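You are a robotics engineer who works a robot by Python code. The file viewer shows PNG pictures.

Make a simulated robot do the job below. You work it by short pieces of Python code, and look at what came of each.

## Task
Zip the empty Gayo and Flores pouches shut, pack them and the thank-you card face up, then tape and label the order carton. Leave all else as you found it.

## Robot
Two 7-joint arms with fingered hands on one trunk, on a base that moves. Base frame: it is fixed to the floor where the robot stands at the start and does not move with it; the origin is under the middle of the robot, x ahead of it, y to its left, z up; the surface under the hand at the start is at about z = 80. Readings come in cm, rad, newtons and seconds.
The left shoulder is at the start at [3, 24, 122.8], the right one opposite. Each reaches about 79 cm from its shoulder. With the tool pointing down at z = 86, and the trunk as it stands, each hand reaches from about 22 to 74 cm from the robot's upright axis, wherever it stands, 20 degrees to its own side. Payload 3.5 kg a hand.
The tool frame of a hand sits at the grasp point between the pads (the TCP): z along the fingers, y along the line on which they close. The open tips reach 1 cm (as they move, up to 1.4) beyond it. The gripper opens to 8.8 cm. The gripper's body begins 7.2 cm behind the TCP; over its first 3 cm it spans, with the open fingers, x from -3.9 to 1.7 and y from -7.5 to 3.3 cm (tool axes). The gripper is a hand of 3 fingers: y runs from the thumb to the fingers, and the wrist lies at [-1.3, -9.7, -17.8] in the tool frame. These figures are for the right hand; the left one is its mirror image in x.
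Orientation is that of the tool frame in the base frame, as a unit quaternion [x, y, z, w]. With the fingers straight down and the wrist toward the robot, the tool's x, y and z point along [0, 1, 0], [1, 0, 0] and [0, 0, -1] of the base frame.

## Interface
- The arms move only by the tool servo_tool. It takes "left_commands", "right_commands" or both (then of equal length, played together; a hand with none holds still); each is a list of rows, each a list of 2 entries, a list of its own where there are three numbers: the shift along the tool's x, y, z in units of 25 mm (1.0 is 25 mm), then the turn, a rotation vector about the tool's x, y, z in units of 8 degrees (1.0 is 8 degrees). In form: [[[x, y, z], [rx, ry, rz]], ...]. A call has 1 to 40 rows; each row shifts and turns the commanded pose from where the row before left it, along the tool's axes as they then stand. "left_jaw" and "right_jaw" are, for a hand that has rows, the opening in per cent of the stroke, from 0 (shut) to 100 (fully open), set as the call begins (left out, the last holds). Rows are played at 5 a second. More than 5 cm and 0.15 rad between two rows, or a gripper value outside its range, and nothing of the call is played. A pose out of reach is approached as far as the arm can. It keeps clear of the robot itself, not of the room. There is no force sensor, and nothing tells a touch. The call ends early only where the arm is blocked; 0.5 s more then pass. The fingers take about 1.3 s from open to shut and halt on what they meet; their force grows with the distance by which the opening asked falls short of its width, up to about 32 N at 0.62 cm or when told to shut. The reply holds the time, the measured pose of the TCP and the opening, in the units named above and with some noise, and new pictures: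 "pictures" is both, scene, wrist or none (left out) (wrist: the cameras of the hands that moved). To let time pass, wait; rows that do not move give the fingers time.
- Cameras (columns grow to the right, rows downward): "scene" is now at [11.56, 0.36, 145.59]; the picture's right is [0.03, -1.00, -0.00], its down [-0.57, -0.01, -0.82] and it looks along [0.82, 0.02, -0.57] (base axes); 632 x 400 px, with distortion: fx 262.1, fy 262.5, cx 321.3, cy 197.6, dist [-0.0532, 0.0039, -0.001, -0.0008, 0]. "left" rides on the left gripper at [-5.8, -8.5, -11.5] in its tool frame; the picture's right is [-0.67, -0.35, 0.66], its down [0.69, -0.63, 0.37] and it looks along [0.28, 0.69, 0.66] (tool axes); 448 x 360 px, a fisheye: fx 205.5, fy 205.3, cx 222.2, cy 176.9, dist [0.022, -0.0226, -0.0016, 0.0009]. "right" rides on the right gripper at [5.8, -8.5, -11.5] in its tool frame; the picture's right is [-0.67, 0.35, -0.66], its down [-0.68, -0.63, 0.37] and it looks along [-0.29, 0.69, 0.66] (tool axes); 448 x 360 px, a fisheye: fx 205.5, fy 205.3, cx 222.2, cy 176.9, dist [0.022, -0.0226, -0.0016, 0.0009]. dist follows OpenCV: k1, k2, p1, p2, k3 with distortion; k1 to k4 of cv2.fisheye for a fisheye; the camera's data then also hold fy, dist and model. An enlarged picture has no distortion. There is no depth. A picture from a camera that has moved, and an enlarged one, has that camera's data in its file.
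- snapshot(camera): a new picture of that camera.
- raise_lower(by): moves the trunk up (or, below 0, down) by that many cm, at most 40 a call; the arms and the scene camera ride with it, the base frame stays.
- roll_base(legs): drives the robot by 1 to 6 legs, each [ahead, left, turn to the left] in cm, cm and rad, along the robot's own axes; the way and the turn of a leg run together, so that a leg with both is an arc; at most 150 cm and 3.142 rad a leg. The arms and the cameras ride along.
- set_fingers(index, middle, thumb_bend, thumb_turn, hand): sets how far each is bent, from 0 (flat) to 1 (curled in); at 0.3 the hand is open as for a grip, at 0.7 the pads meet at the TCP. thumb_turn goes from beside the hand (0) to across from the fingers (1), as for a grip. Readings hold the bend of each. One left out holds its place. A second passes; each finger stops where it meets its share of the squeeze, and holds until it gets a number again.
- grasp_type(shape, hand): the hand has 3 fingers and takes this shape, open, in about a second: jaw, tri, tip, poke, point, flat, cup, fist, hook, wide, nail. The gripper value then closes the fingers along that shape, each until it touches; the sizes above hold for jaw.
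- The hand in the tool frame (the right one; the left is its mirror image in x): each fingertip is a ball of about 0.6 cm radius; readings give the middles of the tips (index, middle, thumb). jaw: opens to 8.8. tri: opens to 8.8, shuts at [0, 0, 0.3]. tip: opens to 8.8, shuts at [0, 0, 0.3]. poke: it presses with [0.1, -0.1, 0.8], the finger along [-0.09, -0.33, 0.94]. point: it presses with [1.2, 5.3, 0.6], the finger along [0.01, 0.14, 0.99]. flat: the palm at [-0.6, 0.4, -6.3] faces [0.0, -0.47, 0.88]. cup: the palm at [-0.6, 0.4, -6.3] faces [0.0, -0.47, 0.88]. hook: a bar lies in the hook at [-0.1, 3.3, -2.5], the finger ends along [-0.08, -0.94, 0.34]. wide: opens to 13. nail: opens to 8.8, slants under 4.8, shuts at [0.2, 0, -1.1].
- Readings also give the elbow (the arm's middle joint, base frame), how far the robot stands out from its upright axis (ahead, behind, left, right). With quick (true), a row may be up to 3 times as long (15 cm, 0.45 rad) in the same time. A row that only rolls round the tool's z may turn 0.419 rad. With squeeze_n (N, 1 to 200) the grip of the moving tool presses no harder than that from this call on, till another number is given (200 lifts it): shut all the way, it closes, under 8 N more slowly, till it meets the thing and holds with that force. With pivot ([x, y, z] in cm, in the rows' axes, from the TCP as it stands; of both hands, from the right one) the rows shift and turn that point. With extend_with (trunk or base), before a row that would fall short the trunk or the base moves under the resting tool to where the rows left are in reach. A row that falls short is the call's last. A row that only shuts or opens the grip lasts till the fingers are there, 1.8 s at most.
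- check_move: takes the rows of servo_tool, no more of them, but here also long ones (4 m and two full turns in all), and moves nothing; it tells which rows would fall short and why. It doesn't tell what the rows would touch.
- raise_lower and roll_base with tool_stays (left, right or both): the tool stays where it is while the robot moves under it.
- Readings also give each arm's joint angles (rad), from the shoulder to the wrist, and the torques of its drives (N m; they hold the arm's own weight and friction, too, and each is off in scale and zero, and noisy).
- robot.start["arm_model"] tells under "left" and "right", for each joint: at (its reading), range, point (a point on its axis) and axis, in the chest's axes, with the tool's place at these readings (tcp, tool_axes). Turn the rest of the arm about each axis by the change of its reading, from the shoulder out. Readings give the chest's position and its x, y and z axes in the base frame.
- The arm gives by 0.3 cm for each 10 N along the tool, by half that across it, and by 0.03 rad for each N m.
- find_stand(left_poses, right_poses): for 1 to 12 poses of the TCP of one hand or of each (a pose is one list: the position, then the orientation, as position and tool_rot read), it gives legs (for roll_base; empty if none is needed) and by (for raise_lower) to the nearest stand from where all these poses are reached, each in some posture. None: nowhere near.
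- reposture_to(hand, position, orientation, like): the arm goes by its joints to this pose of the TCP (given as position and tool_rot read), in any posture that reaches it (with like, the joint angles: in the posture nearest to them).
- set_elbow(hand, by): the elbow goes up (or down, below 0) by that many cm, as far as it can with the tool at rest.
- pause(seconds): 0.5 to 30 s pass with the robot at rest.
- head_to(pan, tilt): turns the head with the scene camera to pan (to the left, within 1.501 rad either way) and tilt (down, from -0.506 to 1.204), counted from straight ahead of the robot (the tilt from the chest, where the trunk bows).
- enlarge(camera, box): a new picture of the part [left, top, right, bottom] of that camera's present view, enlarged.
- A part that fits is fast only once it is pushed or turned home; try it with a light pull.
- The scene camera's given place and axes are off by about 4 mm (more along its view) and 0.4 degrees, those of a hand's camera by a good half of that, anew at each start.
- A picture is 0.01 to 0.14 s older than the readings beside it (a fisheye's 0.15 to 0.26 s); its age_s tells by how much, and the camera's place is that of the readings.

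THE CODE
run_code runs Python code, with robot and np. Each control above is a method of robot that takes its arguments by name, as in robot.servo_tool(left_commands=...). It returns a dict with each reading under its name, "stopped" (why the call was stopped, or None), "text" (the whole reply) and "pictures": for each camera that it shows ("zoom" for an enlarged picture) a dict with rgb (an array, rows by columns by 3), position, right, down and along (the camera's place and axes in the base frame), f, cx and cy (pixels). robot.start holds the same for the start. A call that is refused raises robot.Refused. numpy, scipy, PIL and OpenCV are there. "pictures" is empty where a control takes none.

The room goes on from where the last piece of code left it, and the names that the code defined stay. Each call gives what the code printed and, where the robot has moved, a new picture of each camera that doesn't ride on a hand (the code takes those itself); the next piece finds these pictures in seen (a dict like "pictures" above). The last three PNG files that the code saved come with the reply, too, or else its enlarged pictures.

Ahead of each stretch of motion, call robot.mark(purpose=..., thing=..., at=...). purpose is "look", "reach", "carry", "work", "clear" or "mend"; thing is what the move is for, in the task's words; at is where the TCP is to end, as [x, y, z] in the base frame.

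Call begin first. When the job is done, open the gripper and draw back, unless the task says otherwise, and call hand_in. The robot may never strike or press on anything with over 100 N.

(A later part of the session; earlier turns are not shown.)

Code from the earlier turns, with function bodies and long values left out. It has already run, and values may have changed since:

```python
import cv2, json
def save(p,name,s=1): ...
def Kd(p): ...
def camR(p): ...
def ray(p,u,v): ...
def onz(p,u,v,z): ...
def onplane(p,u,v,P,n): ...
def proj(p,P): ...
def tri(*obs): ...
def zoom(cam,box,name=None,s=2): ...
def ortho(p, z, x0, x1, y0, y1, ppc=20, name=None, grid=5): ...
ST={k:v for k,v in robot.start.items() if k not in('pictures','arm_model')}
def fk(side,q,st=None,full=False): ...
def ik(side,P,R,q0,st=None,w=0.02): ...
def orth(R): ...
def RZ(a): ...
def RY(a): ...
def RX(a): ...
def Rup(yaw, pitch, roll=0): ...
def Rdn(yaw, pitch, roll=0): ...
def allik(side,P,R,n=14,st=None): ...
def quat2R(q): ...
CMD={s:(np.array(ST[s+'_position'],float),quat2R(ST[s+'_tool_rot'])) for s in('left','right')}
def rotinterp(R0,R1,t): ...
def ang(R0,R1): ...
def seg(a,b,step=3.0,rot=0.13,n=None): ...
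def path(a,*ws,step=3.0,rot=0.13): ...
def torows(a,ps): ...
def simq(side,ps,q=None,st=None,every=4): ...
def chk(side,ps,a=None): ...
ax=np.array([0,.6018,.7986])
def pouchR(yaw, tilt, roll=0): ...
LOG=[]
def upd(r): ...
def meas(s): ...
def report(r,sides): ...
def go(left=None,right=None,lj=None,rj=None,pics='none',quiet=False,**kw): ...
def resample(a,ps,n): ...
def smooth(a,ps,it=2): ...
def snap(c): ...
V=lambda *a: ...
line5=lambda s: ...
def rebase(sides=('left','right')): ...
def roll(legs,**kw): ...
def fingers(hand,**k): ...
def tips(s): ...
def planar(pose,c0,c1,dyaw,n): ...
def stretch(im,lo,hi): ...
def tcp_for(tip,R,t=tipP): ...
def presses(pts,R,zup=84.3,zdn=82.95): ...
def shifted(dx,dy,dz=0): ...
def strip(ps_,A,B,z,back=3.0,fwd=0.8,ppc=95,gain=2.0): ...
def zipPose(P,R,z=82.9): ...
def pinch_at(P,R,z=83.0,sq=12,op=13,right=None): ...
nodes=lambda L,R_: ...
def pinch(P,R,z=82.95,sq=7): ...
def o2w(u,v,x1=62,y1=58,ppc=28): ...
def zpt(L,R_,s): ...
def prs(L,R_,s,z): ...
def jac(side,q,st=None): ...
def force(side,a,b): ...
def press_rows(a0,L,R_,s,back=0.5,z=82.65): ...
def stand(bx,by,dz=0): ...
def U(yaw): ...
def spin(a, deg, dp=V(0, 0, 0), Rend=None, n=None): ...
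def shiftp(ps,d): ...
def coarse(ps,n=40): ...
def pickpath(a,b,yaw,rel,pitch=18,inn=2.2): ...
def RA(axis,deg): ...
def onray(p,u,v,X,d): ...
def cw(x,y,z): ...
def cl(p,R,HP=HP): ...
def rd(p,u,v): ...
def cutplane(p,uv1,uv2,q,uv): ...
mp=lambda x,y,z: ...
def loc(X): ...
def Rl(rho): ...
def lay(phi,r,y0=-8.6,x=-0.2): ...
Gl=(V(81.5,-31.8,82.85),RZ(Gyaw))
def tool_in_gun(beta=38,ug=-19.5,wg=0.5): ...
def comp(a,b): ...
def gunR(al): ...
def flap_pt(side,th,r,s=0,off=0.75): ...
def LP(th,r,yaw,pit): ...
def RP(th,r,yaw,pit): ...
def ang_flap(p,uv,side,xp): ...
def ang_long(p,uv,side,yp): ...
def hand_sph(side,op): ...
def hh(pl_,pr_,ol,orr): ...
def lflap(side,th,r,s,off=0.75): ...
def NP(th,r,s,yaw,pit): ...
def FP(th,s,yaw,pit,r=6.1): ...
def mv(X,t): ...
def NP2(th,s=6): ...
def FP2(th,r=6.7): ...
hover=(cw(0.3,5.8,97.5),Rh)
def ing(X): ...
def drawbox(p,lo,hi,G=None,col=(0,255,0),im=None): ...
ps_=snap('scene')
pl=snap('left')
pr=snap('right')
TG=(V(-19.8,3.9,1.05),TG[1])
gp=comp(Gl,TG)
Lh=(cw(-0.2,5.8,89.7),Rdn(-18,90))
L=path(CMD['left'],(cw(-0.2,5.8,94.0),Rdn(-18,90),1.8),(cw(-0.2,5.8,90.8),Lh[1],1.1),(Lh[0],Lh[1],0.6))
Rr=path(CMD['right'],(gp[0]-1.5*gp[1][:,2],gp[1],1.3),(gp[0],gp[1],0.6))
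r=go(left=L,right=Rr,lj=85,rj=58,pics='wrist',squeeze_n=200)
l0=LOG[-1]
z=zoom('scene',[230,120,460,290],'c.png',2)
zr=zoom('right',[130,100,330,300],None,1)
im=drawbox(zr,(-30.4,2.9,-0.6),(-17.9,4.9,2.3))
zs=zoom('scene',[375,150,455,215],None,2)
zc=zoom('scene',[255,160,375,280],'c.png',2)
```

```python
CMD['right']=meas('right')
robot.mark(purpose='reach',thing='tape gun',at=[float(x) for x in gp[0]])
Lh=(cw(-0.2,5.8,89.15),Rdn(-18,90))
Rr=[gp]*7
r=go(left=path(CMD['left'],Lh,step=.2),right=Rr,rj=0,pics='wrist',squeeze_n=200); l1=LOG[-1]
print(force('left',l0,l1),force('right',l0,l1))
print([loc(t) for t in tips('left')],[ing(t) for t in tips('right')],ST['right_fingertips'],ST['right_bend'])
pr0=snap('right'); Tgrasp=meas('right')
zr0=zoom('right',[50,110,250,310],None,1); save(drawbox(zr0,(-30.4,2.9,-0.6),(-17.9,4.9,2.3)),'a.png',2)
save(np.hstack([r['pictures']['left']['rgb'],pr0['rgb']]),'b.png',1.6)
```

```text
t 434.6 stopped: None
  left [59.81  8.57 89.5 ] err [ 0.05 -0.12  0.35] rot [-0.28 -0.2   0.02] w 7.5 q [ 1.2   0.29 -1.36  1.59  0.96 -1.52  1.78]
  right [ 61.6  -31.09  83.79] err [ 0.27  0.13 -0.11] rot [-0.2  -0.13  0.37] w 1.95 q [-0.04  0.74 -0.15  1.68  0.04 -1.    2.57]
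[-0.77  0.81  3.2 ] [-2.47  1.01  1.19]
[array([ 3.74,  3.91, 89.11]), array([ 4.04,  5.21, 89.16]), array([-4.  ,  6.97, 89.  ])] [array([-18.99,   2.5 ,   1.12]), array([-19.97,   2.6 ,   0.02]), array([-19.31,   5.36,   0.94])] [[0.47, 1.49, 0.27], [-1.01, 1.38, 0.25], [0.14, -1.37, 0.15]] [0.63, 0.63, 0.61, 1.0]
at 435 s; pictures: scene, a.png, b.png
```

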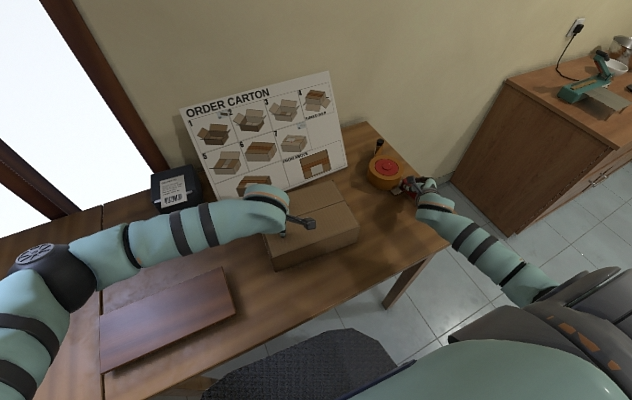

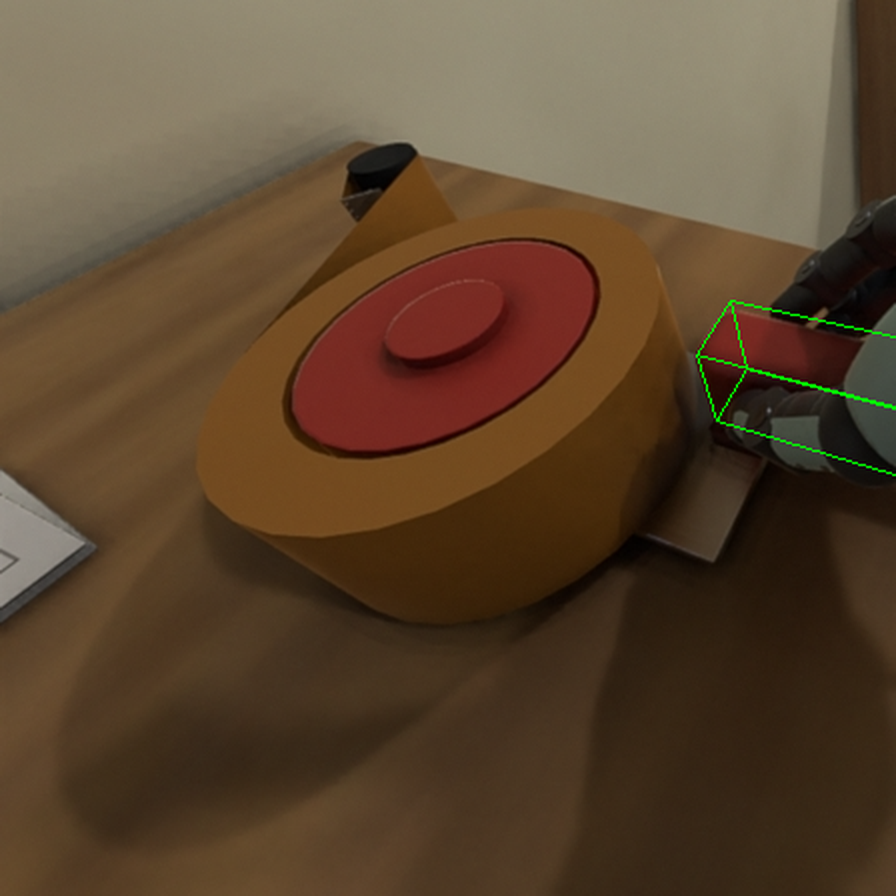

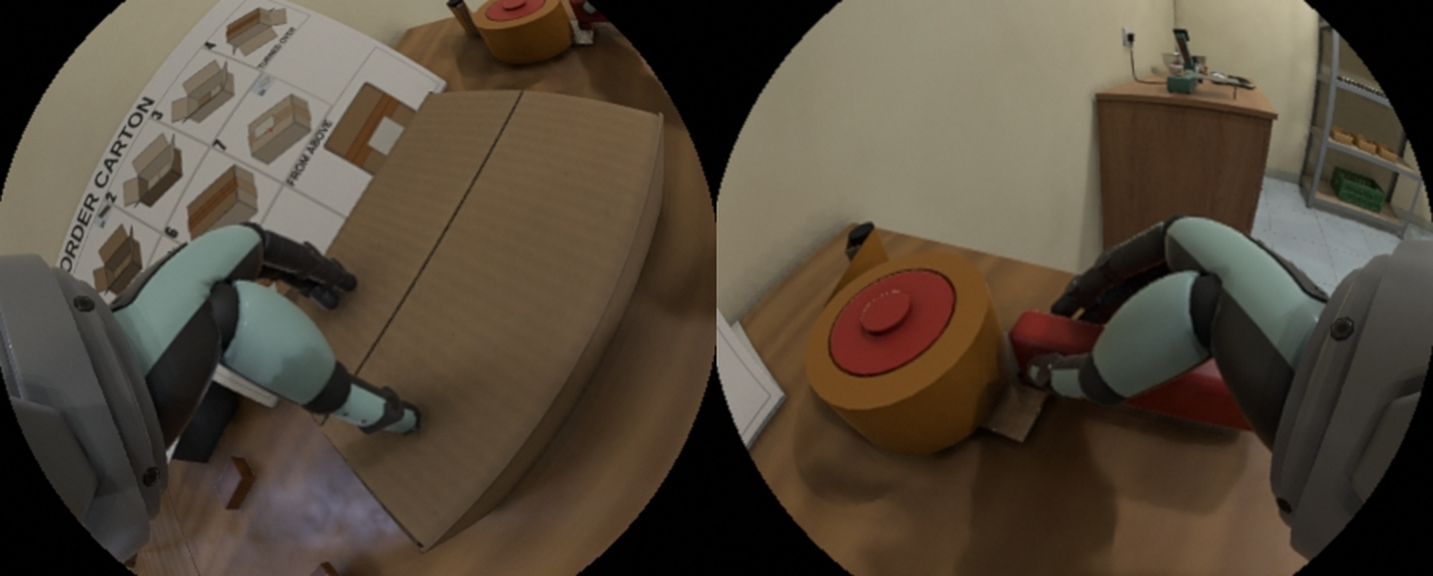

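```python
def inv(a): return -a[1].T@a[0],a[1].T
TG=comp(inv(Gl),Tgrasp); print(TG)
def T_of(G): return comp(G,TG)
def G_of(T): return comp(T,inv(TG))
# gun surface points
def gunpts():
    P=[]
    for w in(-2.7,2.6):
        for a in np.radians(np.arange(0,360,20)):
            P.append((-10.75+5.45*np.cos(a),6.06+5.45*np.sin(a),w)); P.append((1.2*np.cos(a),1.2*np.sin(a),w))
        P.append((-1.28,2.65,w))
    P+=[(-30.4,v,w) for v in(2.9,4.9) for w in(-.6,2.3)]+[(-17.9,8,-2.8),(-17.9,0,-2.8)]
    return np.array(P)
GP=gunpts()
for j in robot.start['arm_model']['right']['joints'] if 'joints' in robot.start['arm_model']['right'] else []: print(j['range'])
print(hover if 'hover' in globals() else None)
Gh=(cw(-0.2,-16.5,85.0),gunR(-5)); Th=T_of(Gh); print(Th)
from scipy.spatial.transform import Rotation as Rot
print(np.degrees(Rot.from_matrix(Tgrasp[1].T@Th[1]).as_rotvec()))
```

```text
(array([-19.51,   3.98,   0.94]), array([[ 0.65,  0.01,  0.76],
       [ 0.01, -1.  ,  0.  ],
       [ 0.76,  0.  , -0.65]]))
(array([60.26,  8.69, 97.5 ]), array([[ 0.47,  0.88,  0.  ],
       [ 0.88, -0.47, -0.  ],
       [-0.  ,  0.  , -1.  ]]))
(array([ 58.91, -19.28, 104.09]), array([[-0.76, -0.01,  0.65],
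       [ 0.05,  1.  ,  0.07],
       [-0.65,  0.08, -0.75]]))
[  11.57   -4.84 -169.44]
at 435 s; pictures: none, as the robot has not moved
```

```python
am=robot.start['arm_model']['right']; print(type(am), am.keys() if isinstance(am,dict) else len(am))
print({k:(v if k!='joints' else [j['range'] for j in v]) for k,v in am.items()} if isinstance(am,dict) else '')
print(ax)
def rollpath(a,b,sgn=-1,n=24,prof=None):
    rv=Rot.from_matrix(a[1].T@b[1]).as_rotvec()
    if np.sign(rv[2])!=sgn: rv=rv*(1-2*np.pi/np.linalg.norm(rv))
    return [(a[0]+(b[0]-a[0])*k/n,a[1]@Rot.from_rotvec(rv*k/n).as_matrix()) for k in range(1,n+1)]
lift=(gp[0]+V(-0.5,0,7),gp[1])
for sgn in(-1,1):
    ps=rollpath(lift,Th,sgn)
    print('sgn',sgn); simq('right',ps,every=4)
    for p in ps[3::4]:
        G=G_of(p); X=G[0]+GP@G[1].T; print(G[0],X.min(0),X.max(0))
```

```text
<class 'dict'> dict_keys(['at', 'range', 'point', 'axis', 'slides', 'tcp', 'tool_axes'])
{'at': [0.46461, -0.12758, -0.16441, 2.045, 0.59202, -2.27748, 1.02049], 'range': [[-1.15192, 2.96706], [-0.40143, 2.56563], [-2.56563, 2.56563], [0.03491, 2.51327], [-2.86234, 2.86234], [-2.86234, 2.86234], [-3.00197, 3.00197]], 'point': [[3.8, -17.41, 0.1], [4.69, -24.08, 0.29], [8.39, -22.67, -7.83], [19.47, -18.53, -25.51], [26.86, -16.04, -19.93], [37.94, -12.4, -4.37], [41.52, -12.4, -8.55]], 'axis': [[-0.0004, -0.9556, 0.2947], [-0.8933, -0.1321, -0.4297], [0.4092, 0.1565, -0.8989], [0.3297, -0.944, -0.0143], [0.5701, 0.187, 0.8], [0.8857, -0.4534, 0.1001], [0.6505, 0.0, -0.7595]], 'slides': [False, False, False, False, False, False, False], 'tcp': [48.72, -11.13, -21.52], 'tool_axes': [[0.0006, 1.0, 0.0005], [0.9981, -0.0006, 0.0625], [0.0625, 0.0005, -0.998]]}
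[0.  0.6 0.8]
sgn -1
0 [ 60.75 -30.72  91.45] [-0.1   0.88 -0.09  1.91  0.2  -1.12  2.49] 0.0
4 [ 60.43 -28.73  93.65] [-0.18  1.04 -0.16  1.95 -0.14 -0.8   2.36] 0.0
8 [ 60.11 -26.74  95.85] [-0.24  1.16 -0.15  1.94 -0.54 -0.47  2.27] 0.0
12 [ 59.79 -24.76  98.04] [-0.27  1.15 -0.01  1.92 -0.97 -0.03  2.08] 0.0
16 [ 59.47 -22.77 100.24] [-0.22  1.16  0.1   1.89 -1.12  0.42  1.66] 0.0
20 [ 59.15 -20.78 102.44] [-0.12  1.31  0.06  1.88 -1.18  0.72  1.33] 0.0
23 [ 58.91 -19.28 104.09] [ 0.02  1.44 -0.03  1.9  -1.26  0.9   1.13] 0.0
[ 79.57 -23.47  92.12] [ 50.41 -35.82  86.5 ] [ 81.02 -17.66  95.53]
[ 76.3  -15.96  92.08] [ 51.83 -36.18  85.69] [ 78.24 -13.51  99.66]
[ 71.64 -10.84  90.34] [ 53.8  -34.59  85.31] [ 74.11  -8.25 104.22]
[66.61 -8.87 87.84] [ 55.38 -31.8   85.79] [ 69.45  -6.42 108.63]
[ 62.36 -10.05  85.72] [ 55.53 -27.1   84.25] [ 65.31  -8.07 112.35]
[ 59.83 -13.61  85.  ] [ 57.23 -26.02  83.8 ] [ 62.67 -12.41 115.03]
sgn 1
0 [ 60.75 -30.72  91.45] [-0.04  0.77 -0.    1.92  0.37 -1.36  2.58] 0.0
4 [ 60.43 -28.73  93.65] [ 0.15  0.48  0.21  1.96  0.71 -2.    2.9 ] 0.0
8 [ 60.11 -26.74  95.85] [ 0.58 -0.02  0.75  1.93  0.59 -2.52  3.  ] 0.0
12 [ 59.79 -24.76  98.04] [ 1.16 -0.17  1.4   1.87  0.14 -2.57  3.  ] 0.0
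16 [ 59.47 -22.77 100.24] [ 1.66  0.    2.    1.82 -0.38 -2.33  3.  ] 0.0
20 [ 59.15 -20.78 102.44] [ 2.05  0.43  2.52  1.83 -0.95 -1.85  3.  ] 0.0
21 [ 59.07 -20.28 102.99] [ 2.1   0.5   2.57  1.9  -0.96 -1.81  3.  ] 1.16
22 [ 58.99 -19.78 103.54] [ 2.13  0.53  2.57  1.99 -0.9  -1.84  3.  ] 3.09
23 [ 58.91 -19.28 104.09] [ 2.19  0.59  2.57  2.07 -0.89 -1.84  3.  ] 4.97
[ 78.62 -36.74  89.48] [ 49.63 -38.83  86.53] [ 79.88 -22.88  96.94]
[ 74.2  -38.8   87.07] [ 50.42 -41.42  84.3 ] [ 75.89 -20.13  99.65]
[ 68.67 -37.04  84.04] [ 52.31 -39.81  81.75] [ 72.72 -17.11 104.43]
[ 63.58 -31.39  81.94] [ 54.63 -34.31  80.24] [ 69.86 -15.69 108.98]
[ 60.34 -22.95  82.06] [ 56.61 -31.21  80.78] [ 66.23 -16.64 112.6 ]
[ 59.83 -13.61  85.  ] [ 57.23 -26.02  83.8 ] [ 62.67 -12.41 115.03]
at 435 s; pictures: none, as the robot has not moved
```

```python
robot.mark(purpose='carry',thing='tape gun',at=[float(x) for x in Th[0]])
lift=(gp[0]+V(-1.8,-0.3,7.5),gp[1])
r=go(right=path(CMD['right'],(gp[0]+V(0,0,1.6),gp[1],0.8),(lift[0],lift[1],1.6)),pics='none'); l2=LOG[-1]
print(force('right',l1,l2),ST['right_fingertips'],ST['right_bend'])
pr1=snap('right')
zr1=zoom('right',[50,110,250,310],None,1)
save(np.hstack([zr0['rgb'],zr1['rgb']]),'a.png',1.6)
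zs=zoom('scene',[340,110,470,230],None,2); 
G=G_of(meas('right')); im=zs['rgb'].copy()
for q in proj(zs,G[0]+GP@G[1].T): cv2.circle(im,(int(q[0]),int(q[1])),2,(0,255,0),-1)
save(im,'b.png')
```

```text
t 436.3 stopped: None
  right [ 59.58 -31.57  91.19] err [ 0.05 -0.05 -0.21] rot [0.03 0.14 0.1 ] w 1.44 q [-0.13  0.85 -0.03  1.95  0.29 -1.21  2.54]
[-1.52  0.11 -3.01] [[0.14, 1.29, 0.31], [-0.84, 1.42, 0.15], [-0.38, -1.45, 0.23]] [0.64, 0.63, 0.61, 1.0]
at 436 s; pictures: scene, a.png, b.png
```

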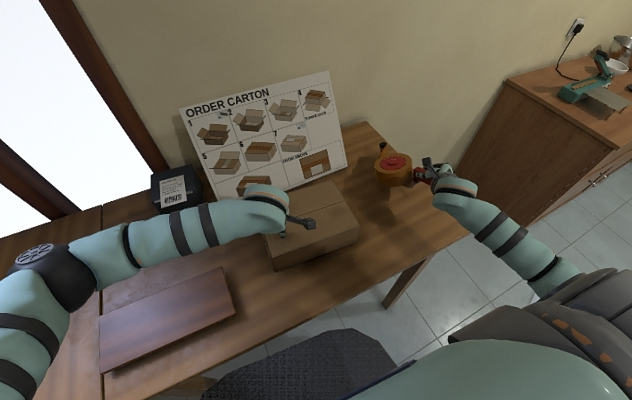

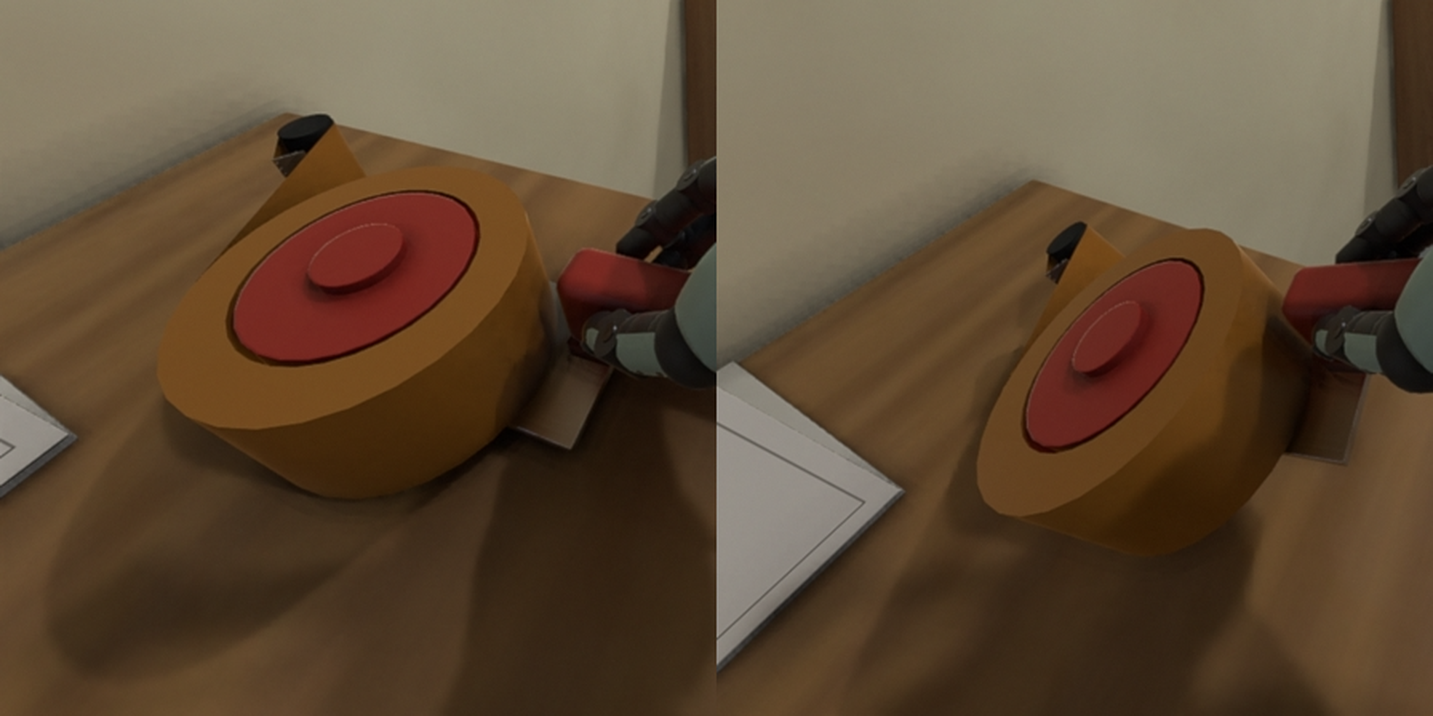

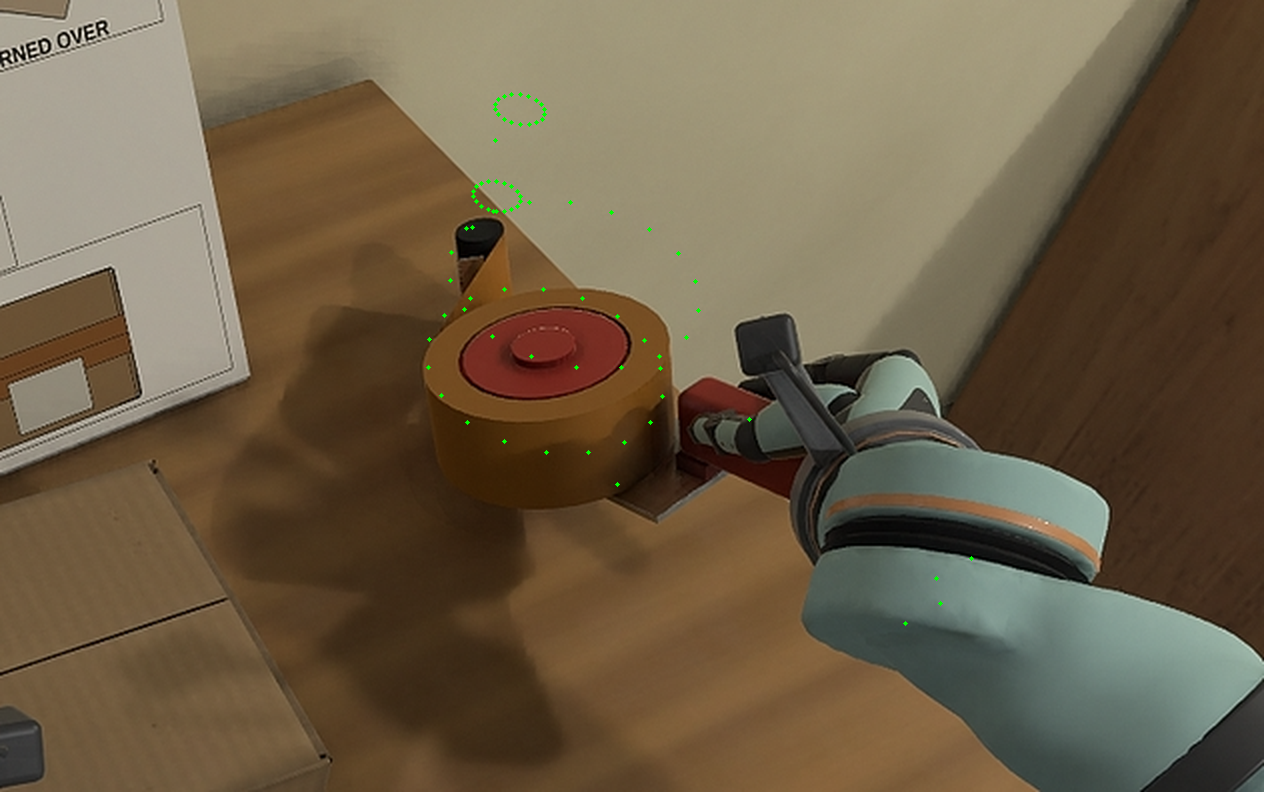

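```python
zs1=zs
zl1=zoom('left',[250,0,400,100],None,2); save(zl1,'a.png')
zr1b=zoom('right',[180,110,380,310],None,2); save(zr1b,'b.png')
save(zr1,'c.png',2)
```

```text
at 436 s; pictures: a.png, b.png, c.png
```

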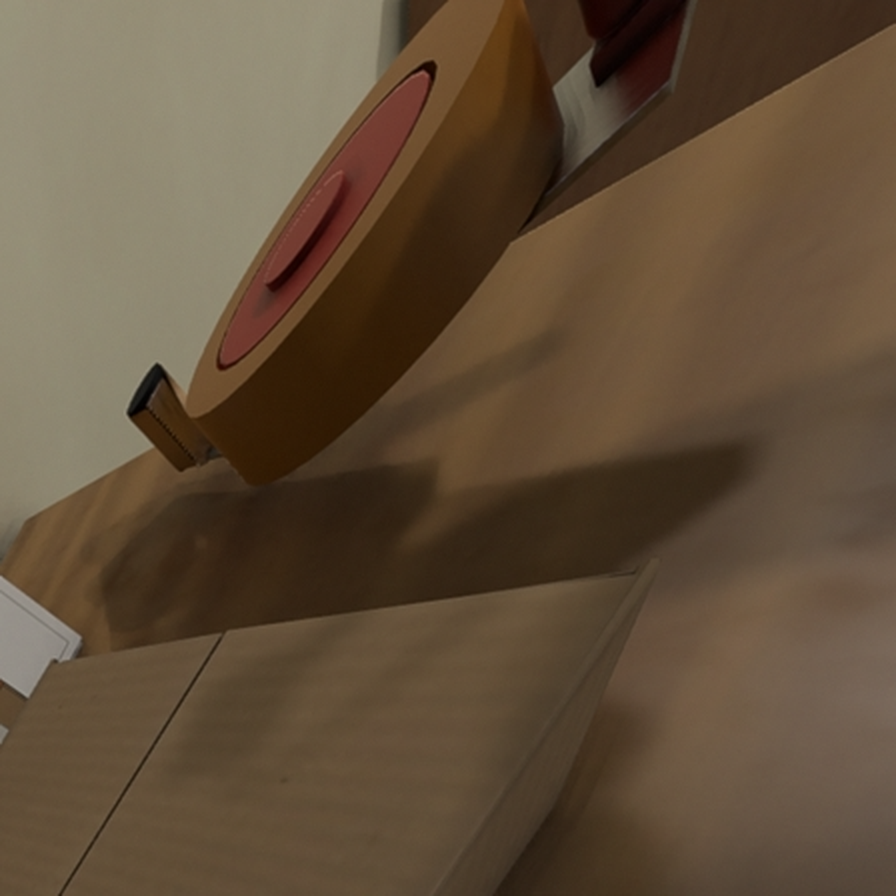

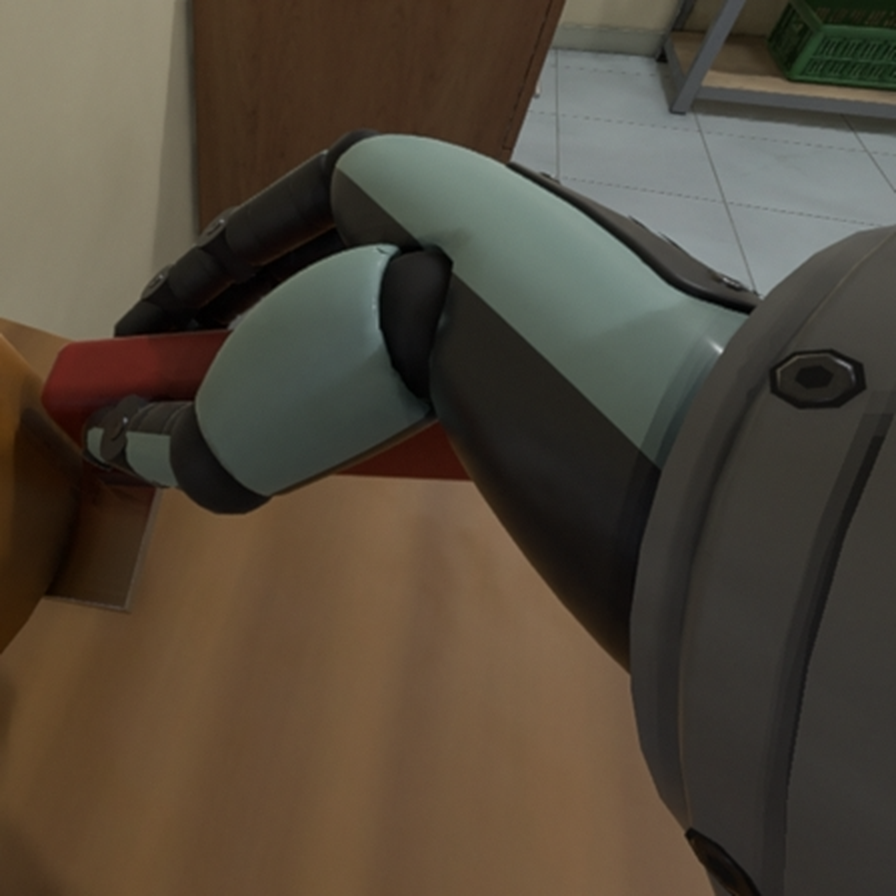

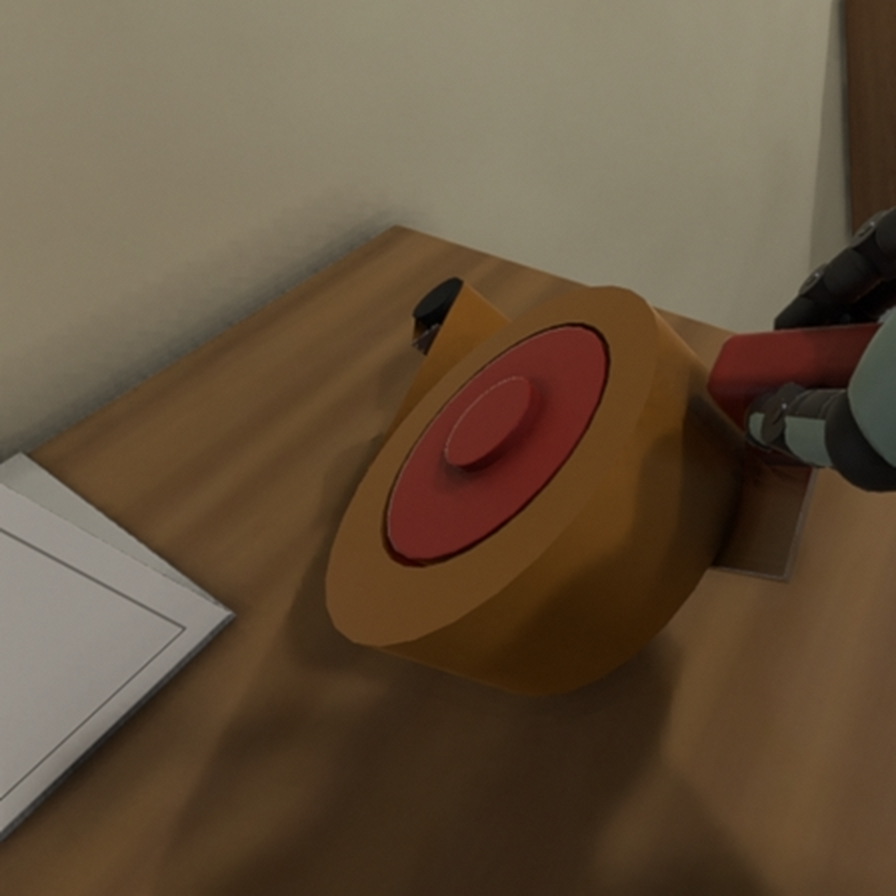

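```python
from scipy.optimize import least_squares
h=lambda u,v:((u+.5)/2-.5,(v+.5)/2-.5)
A0=tri((z,820,215),(zr0,*h(445,321))); B0=tri((z,788,102),(zr0,*h(382,160))); C0=tri((z,859,348),(zr0,*h(714,561)))
print([(ing(x[0]),x[1]) for x in(A0,B0,C0)])
A1=tri((zs1,543,345),(zr1,*h(488,422)),(zl1,303,228)); B1=tri((zs1,479,235),(zr1,*h(438,299)),(zl1,145,390)); C1=tri((zs1,657,519),(zr1,*h(787,579)),(zl1,671,86))
print(A1,B1,C1)
GM=np.array([Gl[1].T@(x[0]-Gl[0]) for x in(A0,B0,C0)])
def kabsch(M,X):
    m=M.mean(0);x=X.mean(0);Uu,S,Vt=np.linalg.svd((X-x).T@(M-m)); R=Uu@np.diag([1,1,np.linalg.det(Uu@Vt)])@Vt; return x-R@m,R
G1=kabsch(GM,np.array([A1[0],B1[0],C1[0]])); print(G1,np.degrees(Rot.from_matrix(Gl[1].T@G1[1]).as_rotvec()))
print(comp(inv(G1),meas('right')))
X=G1[0]+GP@G1[1].T; print(X[:,2].min())
T=meas('right'); print([(T[1].T@(G1[0]+G1[1]@V(*p)-T[0])).round(1) for p in[(-30.4,3.9,2.3),(-27,3.9,2.3),(-25,3.9,2.3)]])
```

```text
[(array([-10.8 ,   6.05,   2.62]), np.float64(0.08)), (array([-0.1 , -0.21,  2.33]), np.float64(0.2)), (array([-18.9 ,   7.9 ,  -2.07]), np.float64(0.19))]
(array([ 67.26, -27.04,  89.8 ]), np.float64(0.14)) (array([ 78.22, -30.84,  86.57]), np.float64(0.16)) (array([ 58.3 , -28.26,  86.93]), np.float64(0.33))
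(array([ 78.15, -30.91,  84.41]), array([[ 0.93, -0.27,  0.25],
       [ 0.24,  0.96,  0.14],
       [-0.28, -0.07,  0.96]])) [-4.96 15.98  5.31]
(array([-19.33,   3.8 ,   1.75]), array([[ 0.42, -0.08,  0.9 ],
       [-0.12, -0.99, -0.03],
       [ 0.9 , -0.1 , -0.43]]))
81.48111981277935
[array([ -4.2,   0.7, -10.2]), array([-2.7,  0.4, -7.2]), array([-1.9,  0.3, -5.4])]
at 436 s; pictures: none, as the robot has not moved
```

```python
TG=comp(inv(G1),meas('right'))
Gh=(cw(-0.2,-16.5,85.0),gunR(0)); Th=T_of(Gh); print(Th, np.degrees(Rot.from_matrix(CMD['right'][1].T@Th[1]).as_rotvec()))
def bez(P,t):
    P=[np.array(p,float) for p in P]
    while len(P)>1: P=[a+(b-a)*t for a,b in zip(P[:-1],P[1:])]
    return P[0]
a=CMD['right']; n=28
rv=Rot.from_matrix(a[1].T@Th[1]).as_rotvec()
if rv[2]>0: rv=rv*(1-2*np.pi/np.linalg.norm(rv))
ps=[]
for k in range(1,n+1):
    t=k/n; s=np.clip((k-1)/(n-1),0,1); s=0.7*s+0.3*(3*s*s-2*s**3)
    ps.append((bez([a[0],a[0]+V(-1.5,0,9),V(58,-28,106),Th[0]],t),a[1]@Rot.from_rotvec(rv*s).as_matrix()))
print(max(ang(p[1],q[1]) for p,q in zip(ps[:-1],ps[1:])))
qh=simq('right',ps,every=4)
for p in ps[1::3]:
    G=G_of(p); X=G[0]+GP@G[1].T; print(G[0],X.min(0),X.max(0))
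chk('right',ps)
key=[(cw(-0.2,-12.8,84),0),(cw(-0.2,-12.8,88.5),0),(cw(-0.2,-11,89.8),0),(cw(-0.2,0,89.8),0),(cw(-0.2,11,89.8),15),(cw(-0.2,12.3,88.4),50),(cw(-0.2,12.3,84),50),(cw(-0.2,12.3,84),20)]
full=path(Th,*[T_of((p,gunR(al))) for p,al in key]); simq('right',full,qh,every=3)
```

```text
(array([ 58.1 , -17.42, 104.33]), array([[-0.9 ,  0.09,  0.43],
       [ 0.12,  0.99,  0.03],
       [-0.42,  0.08, -0.9 ]])) [  33.65   -7.94 -161.75]
0.12293759372731339
0 [ 59.37 -31.51  92.35] [-0.12  0.86 -0.02  1.97  0.31 -1.24  2.54] 0.0
4 [ 58.86 -31.16  95.87] [-0.24  1.07 -0.01  2.03  0.22 -0.96  2.38] 0.0
8 [ 58.49 -30.31  98.9 ] [-0.36  1.27  0.03  2.02  0.02 -0.58  2.21] 0.0
12 [ 58.26 -28.89 101.35] [-0.44  1.4   0.11  1.96 -0.24 -0.16  2.01] 0.0
16 [ 58.12 -26.84 103.17] [-0.41  1.51  0.14  1.88 -0.47  0.24  1.75] 0.0
20 [ 58.07 -24.09 104.28] [-0.24  1.62  0.03  1.84 -0.65  0.54  1.51] 0.0
24 [ 58.07 -20.58 104.62] [ 0.12  1.67 -0.25  1.86 -0.93  0.76  1.42] 0.0
27 [ 58.1  -17.42 104.33] [ 0.38  1.62 -0.43  1.91 -1.21  0.91  1.44] 0.0
[ 77.78 -30.    86.57] [ 48.17 -35.87  83.63] [ 79.55 -21.48  97.06]
[ 76.87 -26.84  88.95] [ 48.57 -37.48  86.  ] [ 78.45 -20.38 100.27]
[ 75.23 -23.26  90.43] [ 49.72 -38.56  86.95] [ 76.47 -19.64 103.56]
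[ 72.77 -19.83  90.9 ] [ 51.05 -38.61  87.51] [ 74.43 -17.13 106.84]
[ 69.71 -17.09  90.46] [ 52.7  -37.41  88.02] [ 71.91 -14.34 109.92]
[ 66.5  -15.38  89.39] [ 53.72 -35.29  87.39] [ 69.13 -12.7  112.53]
[ 63.64 -14.63  88.07] [ 53.84 -31.76  86.43] [ 66.54 -12.2  114.43]
[ 61.51 -14.42  86.8 ] [ 54.81 -28.77  85.42] [ 64.46 -12.41 115.49]
[ 60.25 -14.14  85.69] [ 56.25 -26.91  84.46] [ 63.08 -12.62 115.69]
every row is in reach
right fingertips at the last pose, as now bent (base frame): [[58.3, -16.1, 103.9], [59.1, -16.1, 104.5], [58.4, -18.9, 104.0]]
0 [ 58.09 -15.57 103.83] [ 0.42  1.59 -0.47  1.95 -1.27  0.88  1.53] 0.0
3 [ 58.09 -13.72 107.83] [ 0.51  1.62 -0.45  2.   -1.3   0.93  1.65] 0.0
6 [ 58.06  -6.42 109.13] [ 0.74  1.49 -0.58  2.13 -1.61  0.96  2.03] 0.0
9 [ 58.03   1.77 109.18] [ 0.98  1.26 -0.75  2.2  -2.    1.11  2.38] 0.0
12 [ 58.01   9.84 109.35] [ 1.26  0.98 -0.96  2.16 -2.3   1.36  2.57] 0.0
15 [ 57.98  17.68 108.31] [ 1.52  0.66 -1.18  1.96 -2.44  1.57  2.63] 0.0
18 [ 57.95  25.08 104.88] [ 1.75  0.23 -1.41  1.5  -2.43  1.76  2.49] 0.0
21 [57.94 27.55 99.34] [ 1.72  0.02 -1.52  1.25 -2.44  1.75  2.43] 0.0
24 [ 57.96  21.95 101.81] [ 1.57  0.41 -1.36  1.74 -2.53  1.61  2.63] 0.0
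26 [ 57.98  18.22 103.46] [ 1.42  0.63 -1.23  1.96 -2.54  1.48  2.69] 0.0
at 436 s; pictures: scene
```

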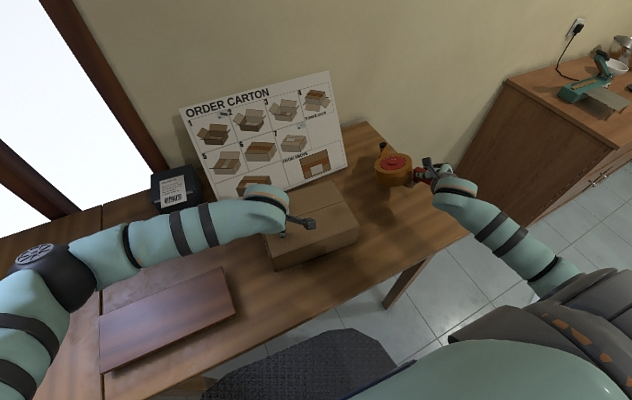

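```python
Gh=(cw(-0.2,-18.5,86.0),gunR(0)); Th=T_of(Gh)
ps=[]
for k in range(1,n+1):
    t=k/n; s=np.clip((k-1)/(n-1),0,1); s=0.7*s+0.3*(3*s*s-2*s**3)
    ps.append((bez([a[0],a[0]+V(-3,0,9),V(57.5,-29,107),Th[0]],t),a[1]@Rot.from_rotvec(rv*s).as_matrix()))
robot.mark(purpose='carry',thing='tape gun',at=[float(x) for x in Th[0]])
r=go(right=ps); l3=LOG[-1]; print(ST['right_fingertips'],ST['right_bend'])
def drawgun(p,G):
    im=p['rgb'].copy()
    for q in proj(p,G[0]+np.vstack([GP,GM])@G[1].T): cv2.circle(im,(int(q[0]),int(q[1])),2,(0,255,0),-1)
    return im
G=G_of(meas('right'))
zr2=zoom('right',[50,110,250,310],None,2); save(drawgun(zr2,G),'a.png')
pl=snap('left'); save(drawgun(pl,G),'b.png',2)
zs2=zoom('scene',[290,80,470,240],None,2); save(drawgun(zs2,G),'c.png')
```

```text
t 442.4 stopped: None
  right [ 58.23 -19.51 105.13] err [ 0.12 -0.09 -0.2 ] rot [ 0.44 -0.37 -0.17] w 1.37 q [ 0.3   1.66 -0.36  1.86 -1.1   0.94  1.32]
[[0.61, 1.28, 0.28], [-0.91, 1.36, 0.3], [0.02, -1.31, 0.25]] [0.64, 0.62, 0.61, 1.0]
at 442 s; pictures: scene, a.png, b.png, c.png
```

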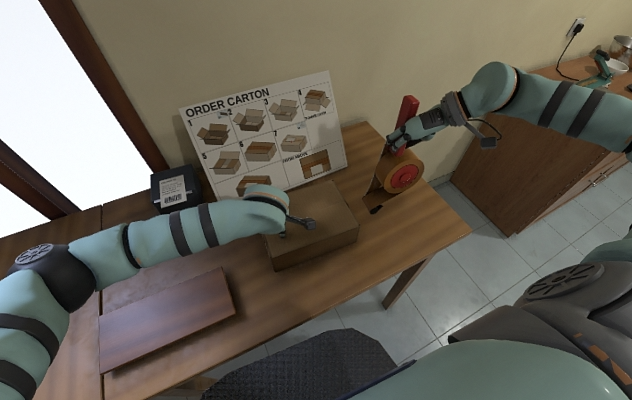

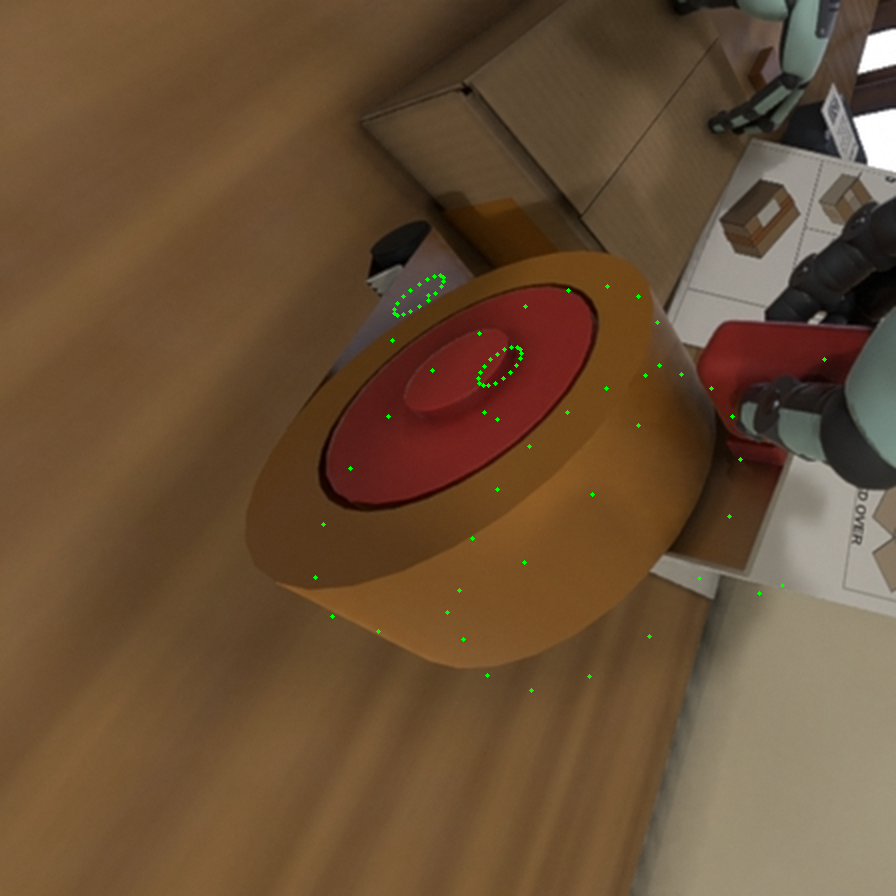

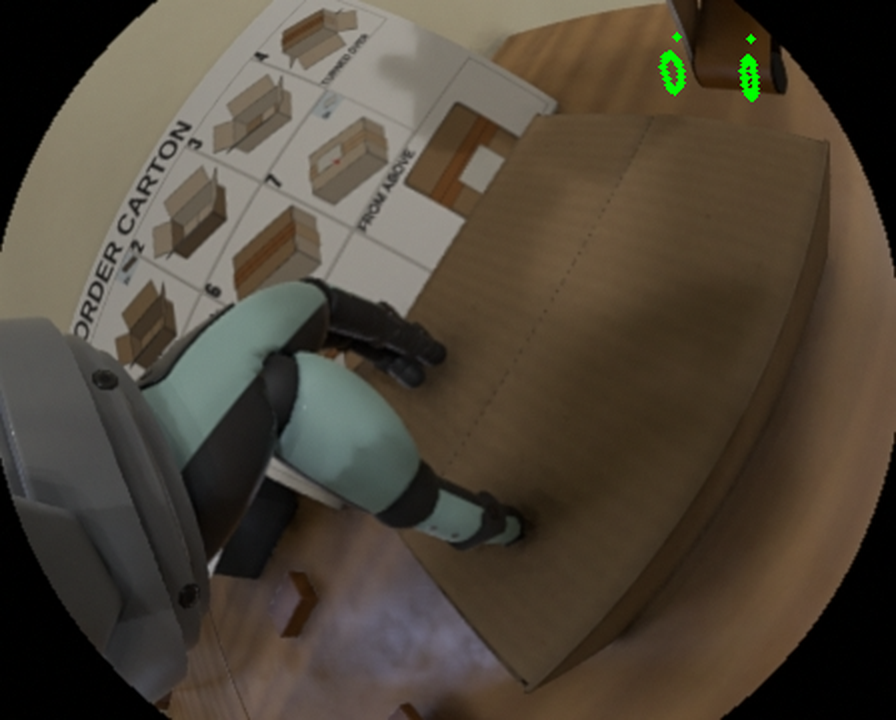

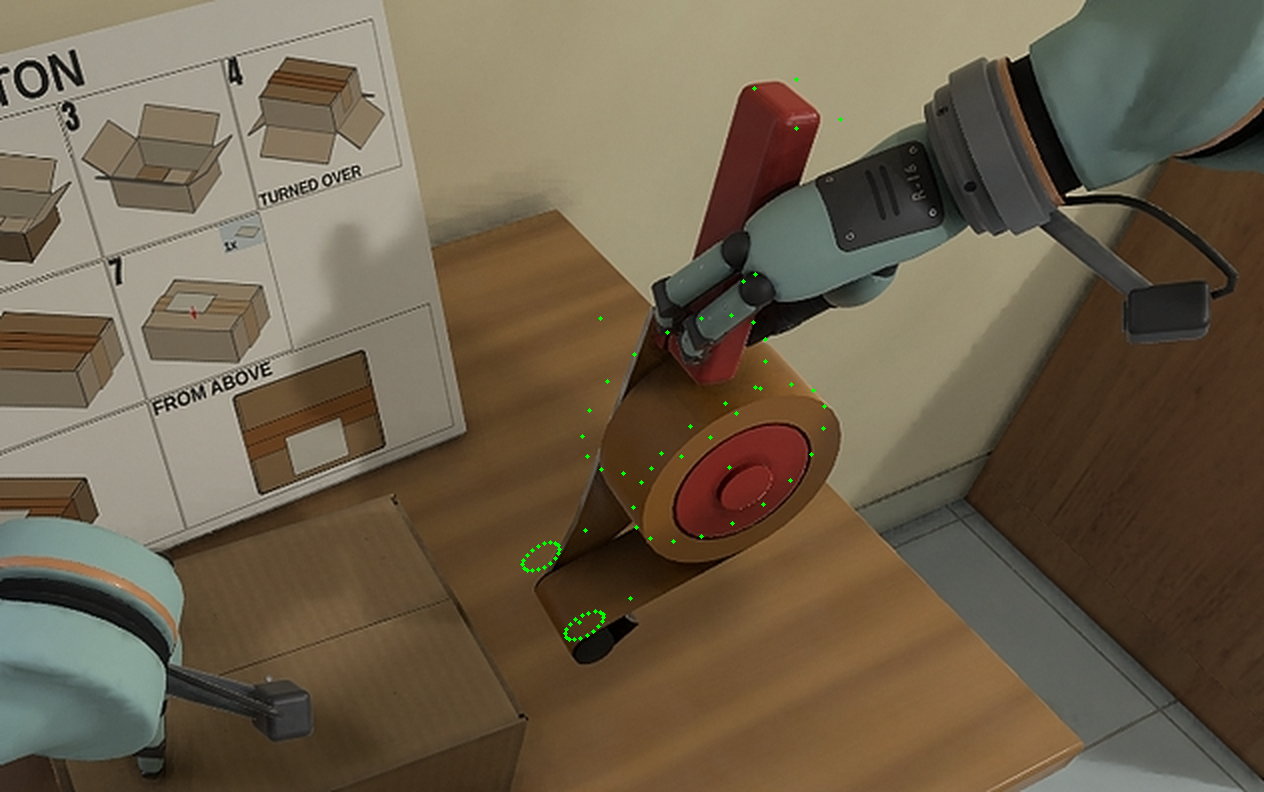

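```python
save(zr2,'a.png')
zl2=zoom('left',[290,0,420,130],'b.png',2)
zs2=zoom('scene',[335,140,435,235],'c.png',2)
```

```text
at 442 s; pictures: a.png, b.png, c.png
```

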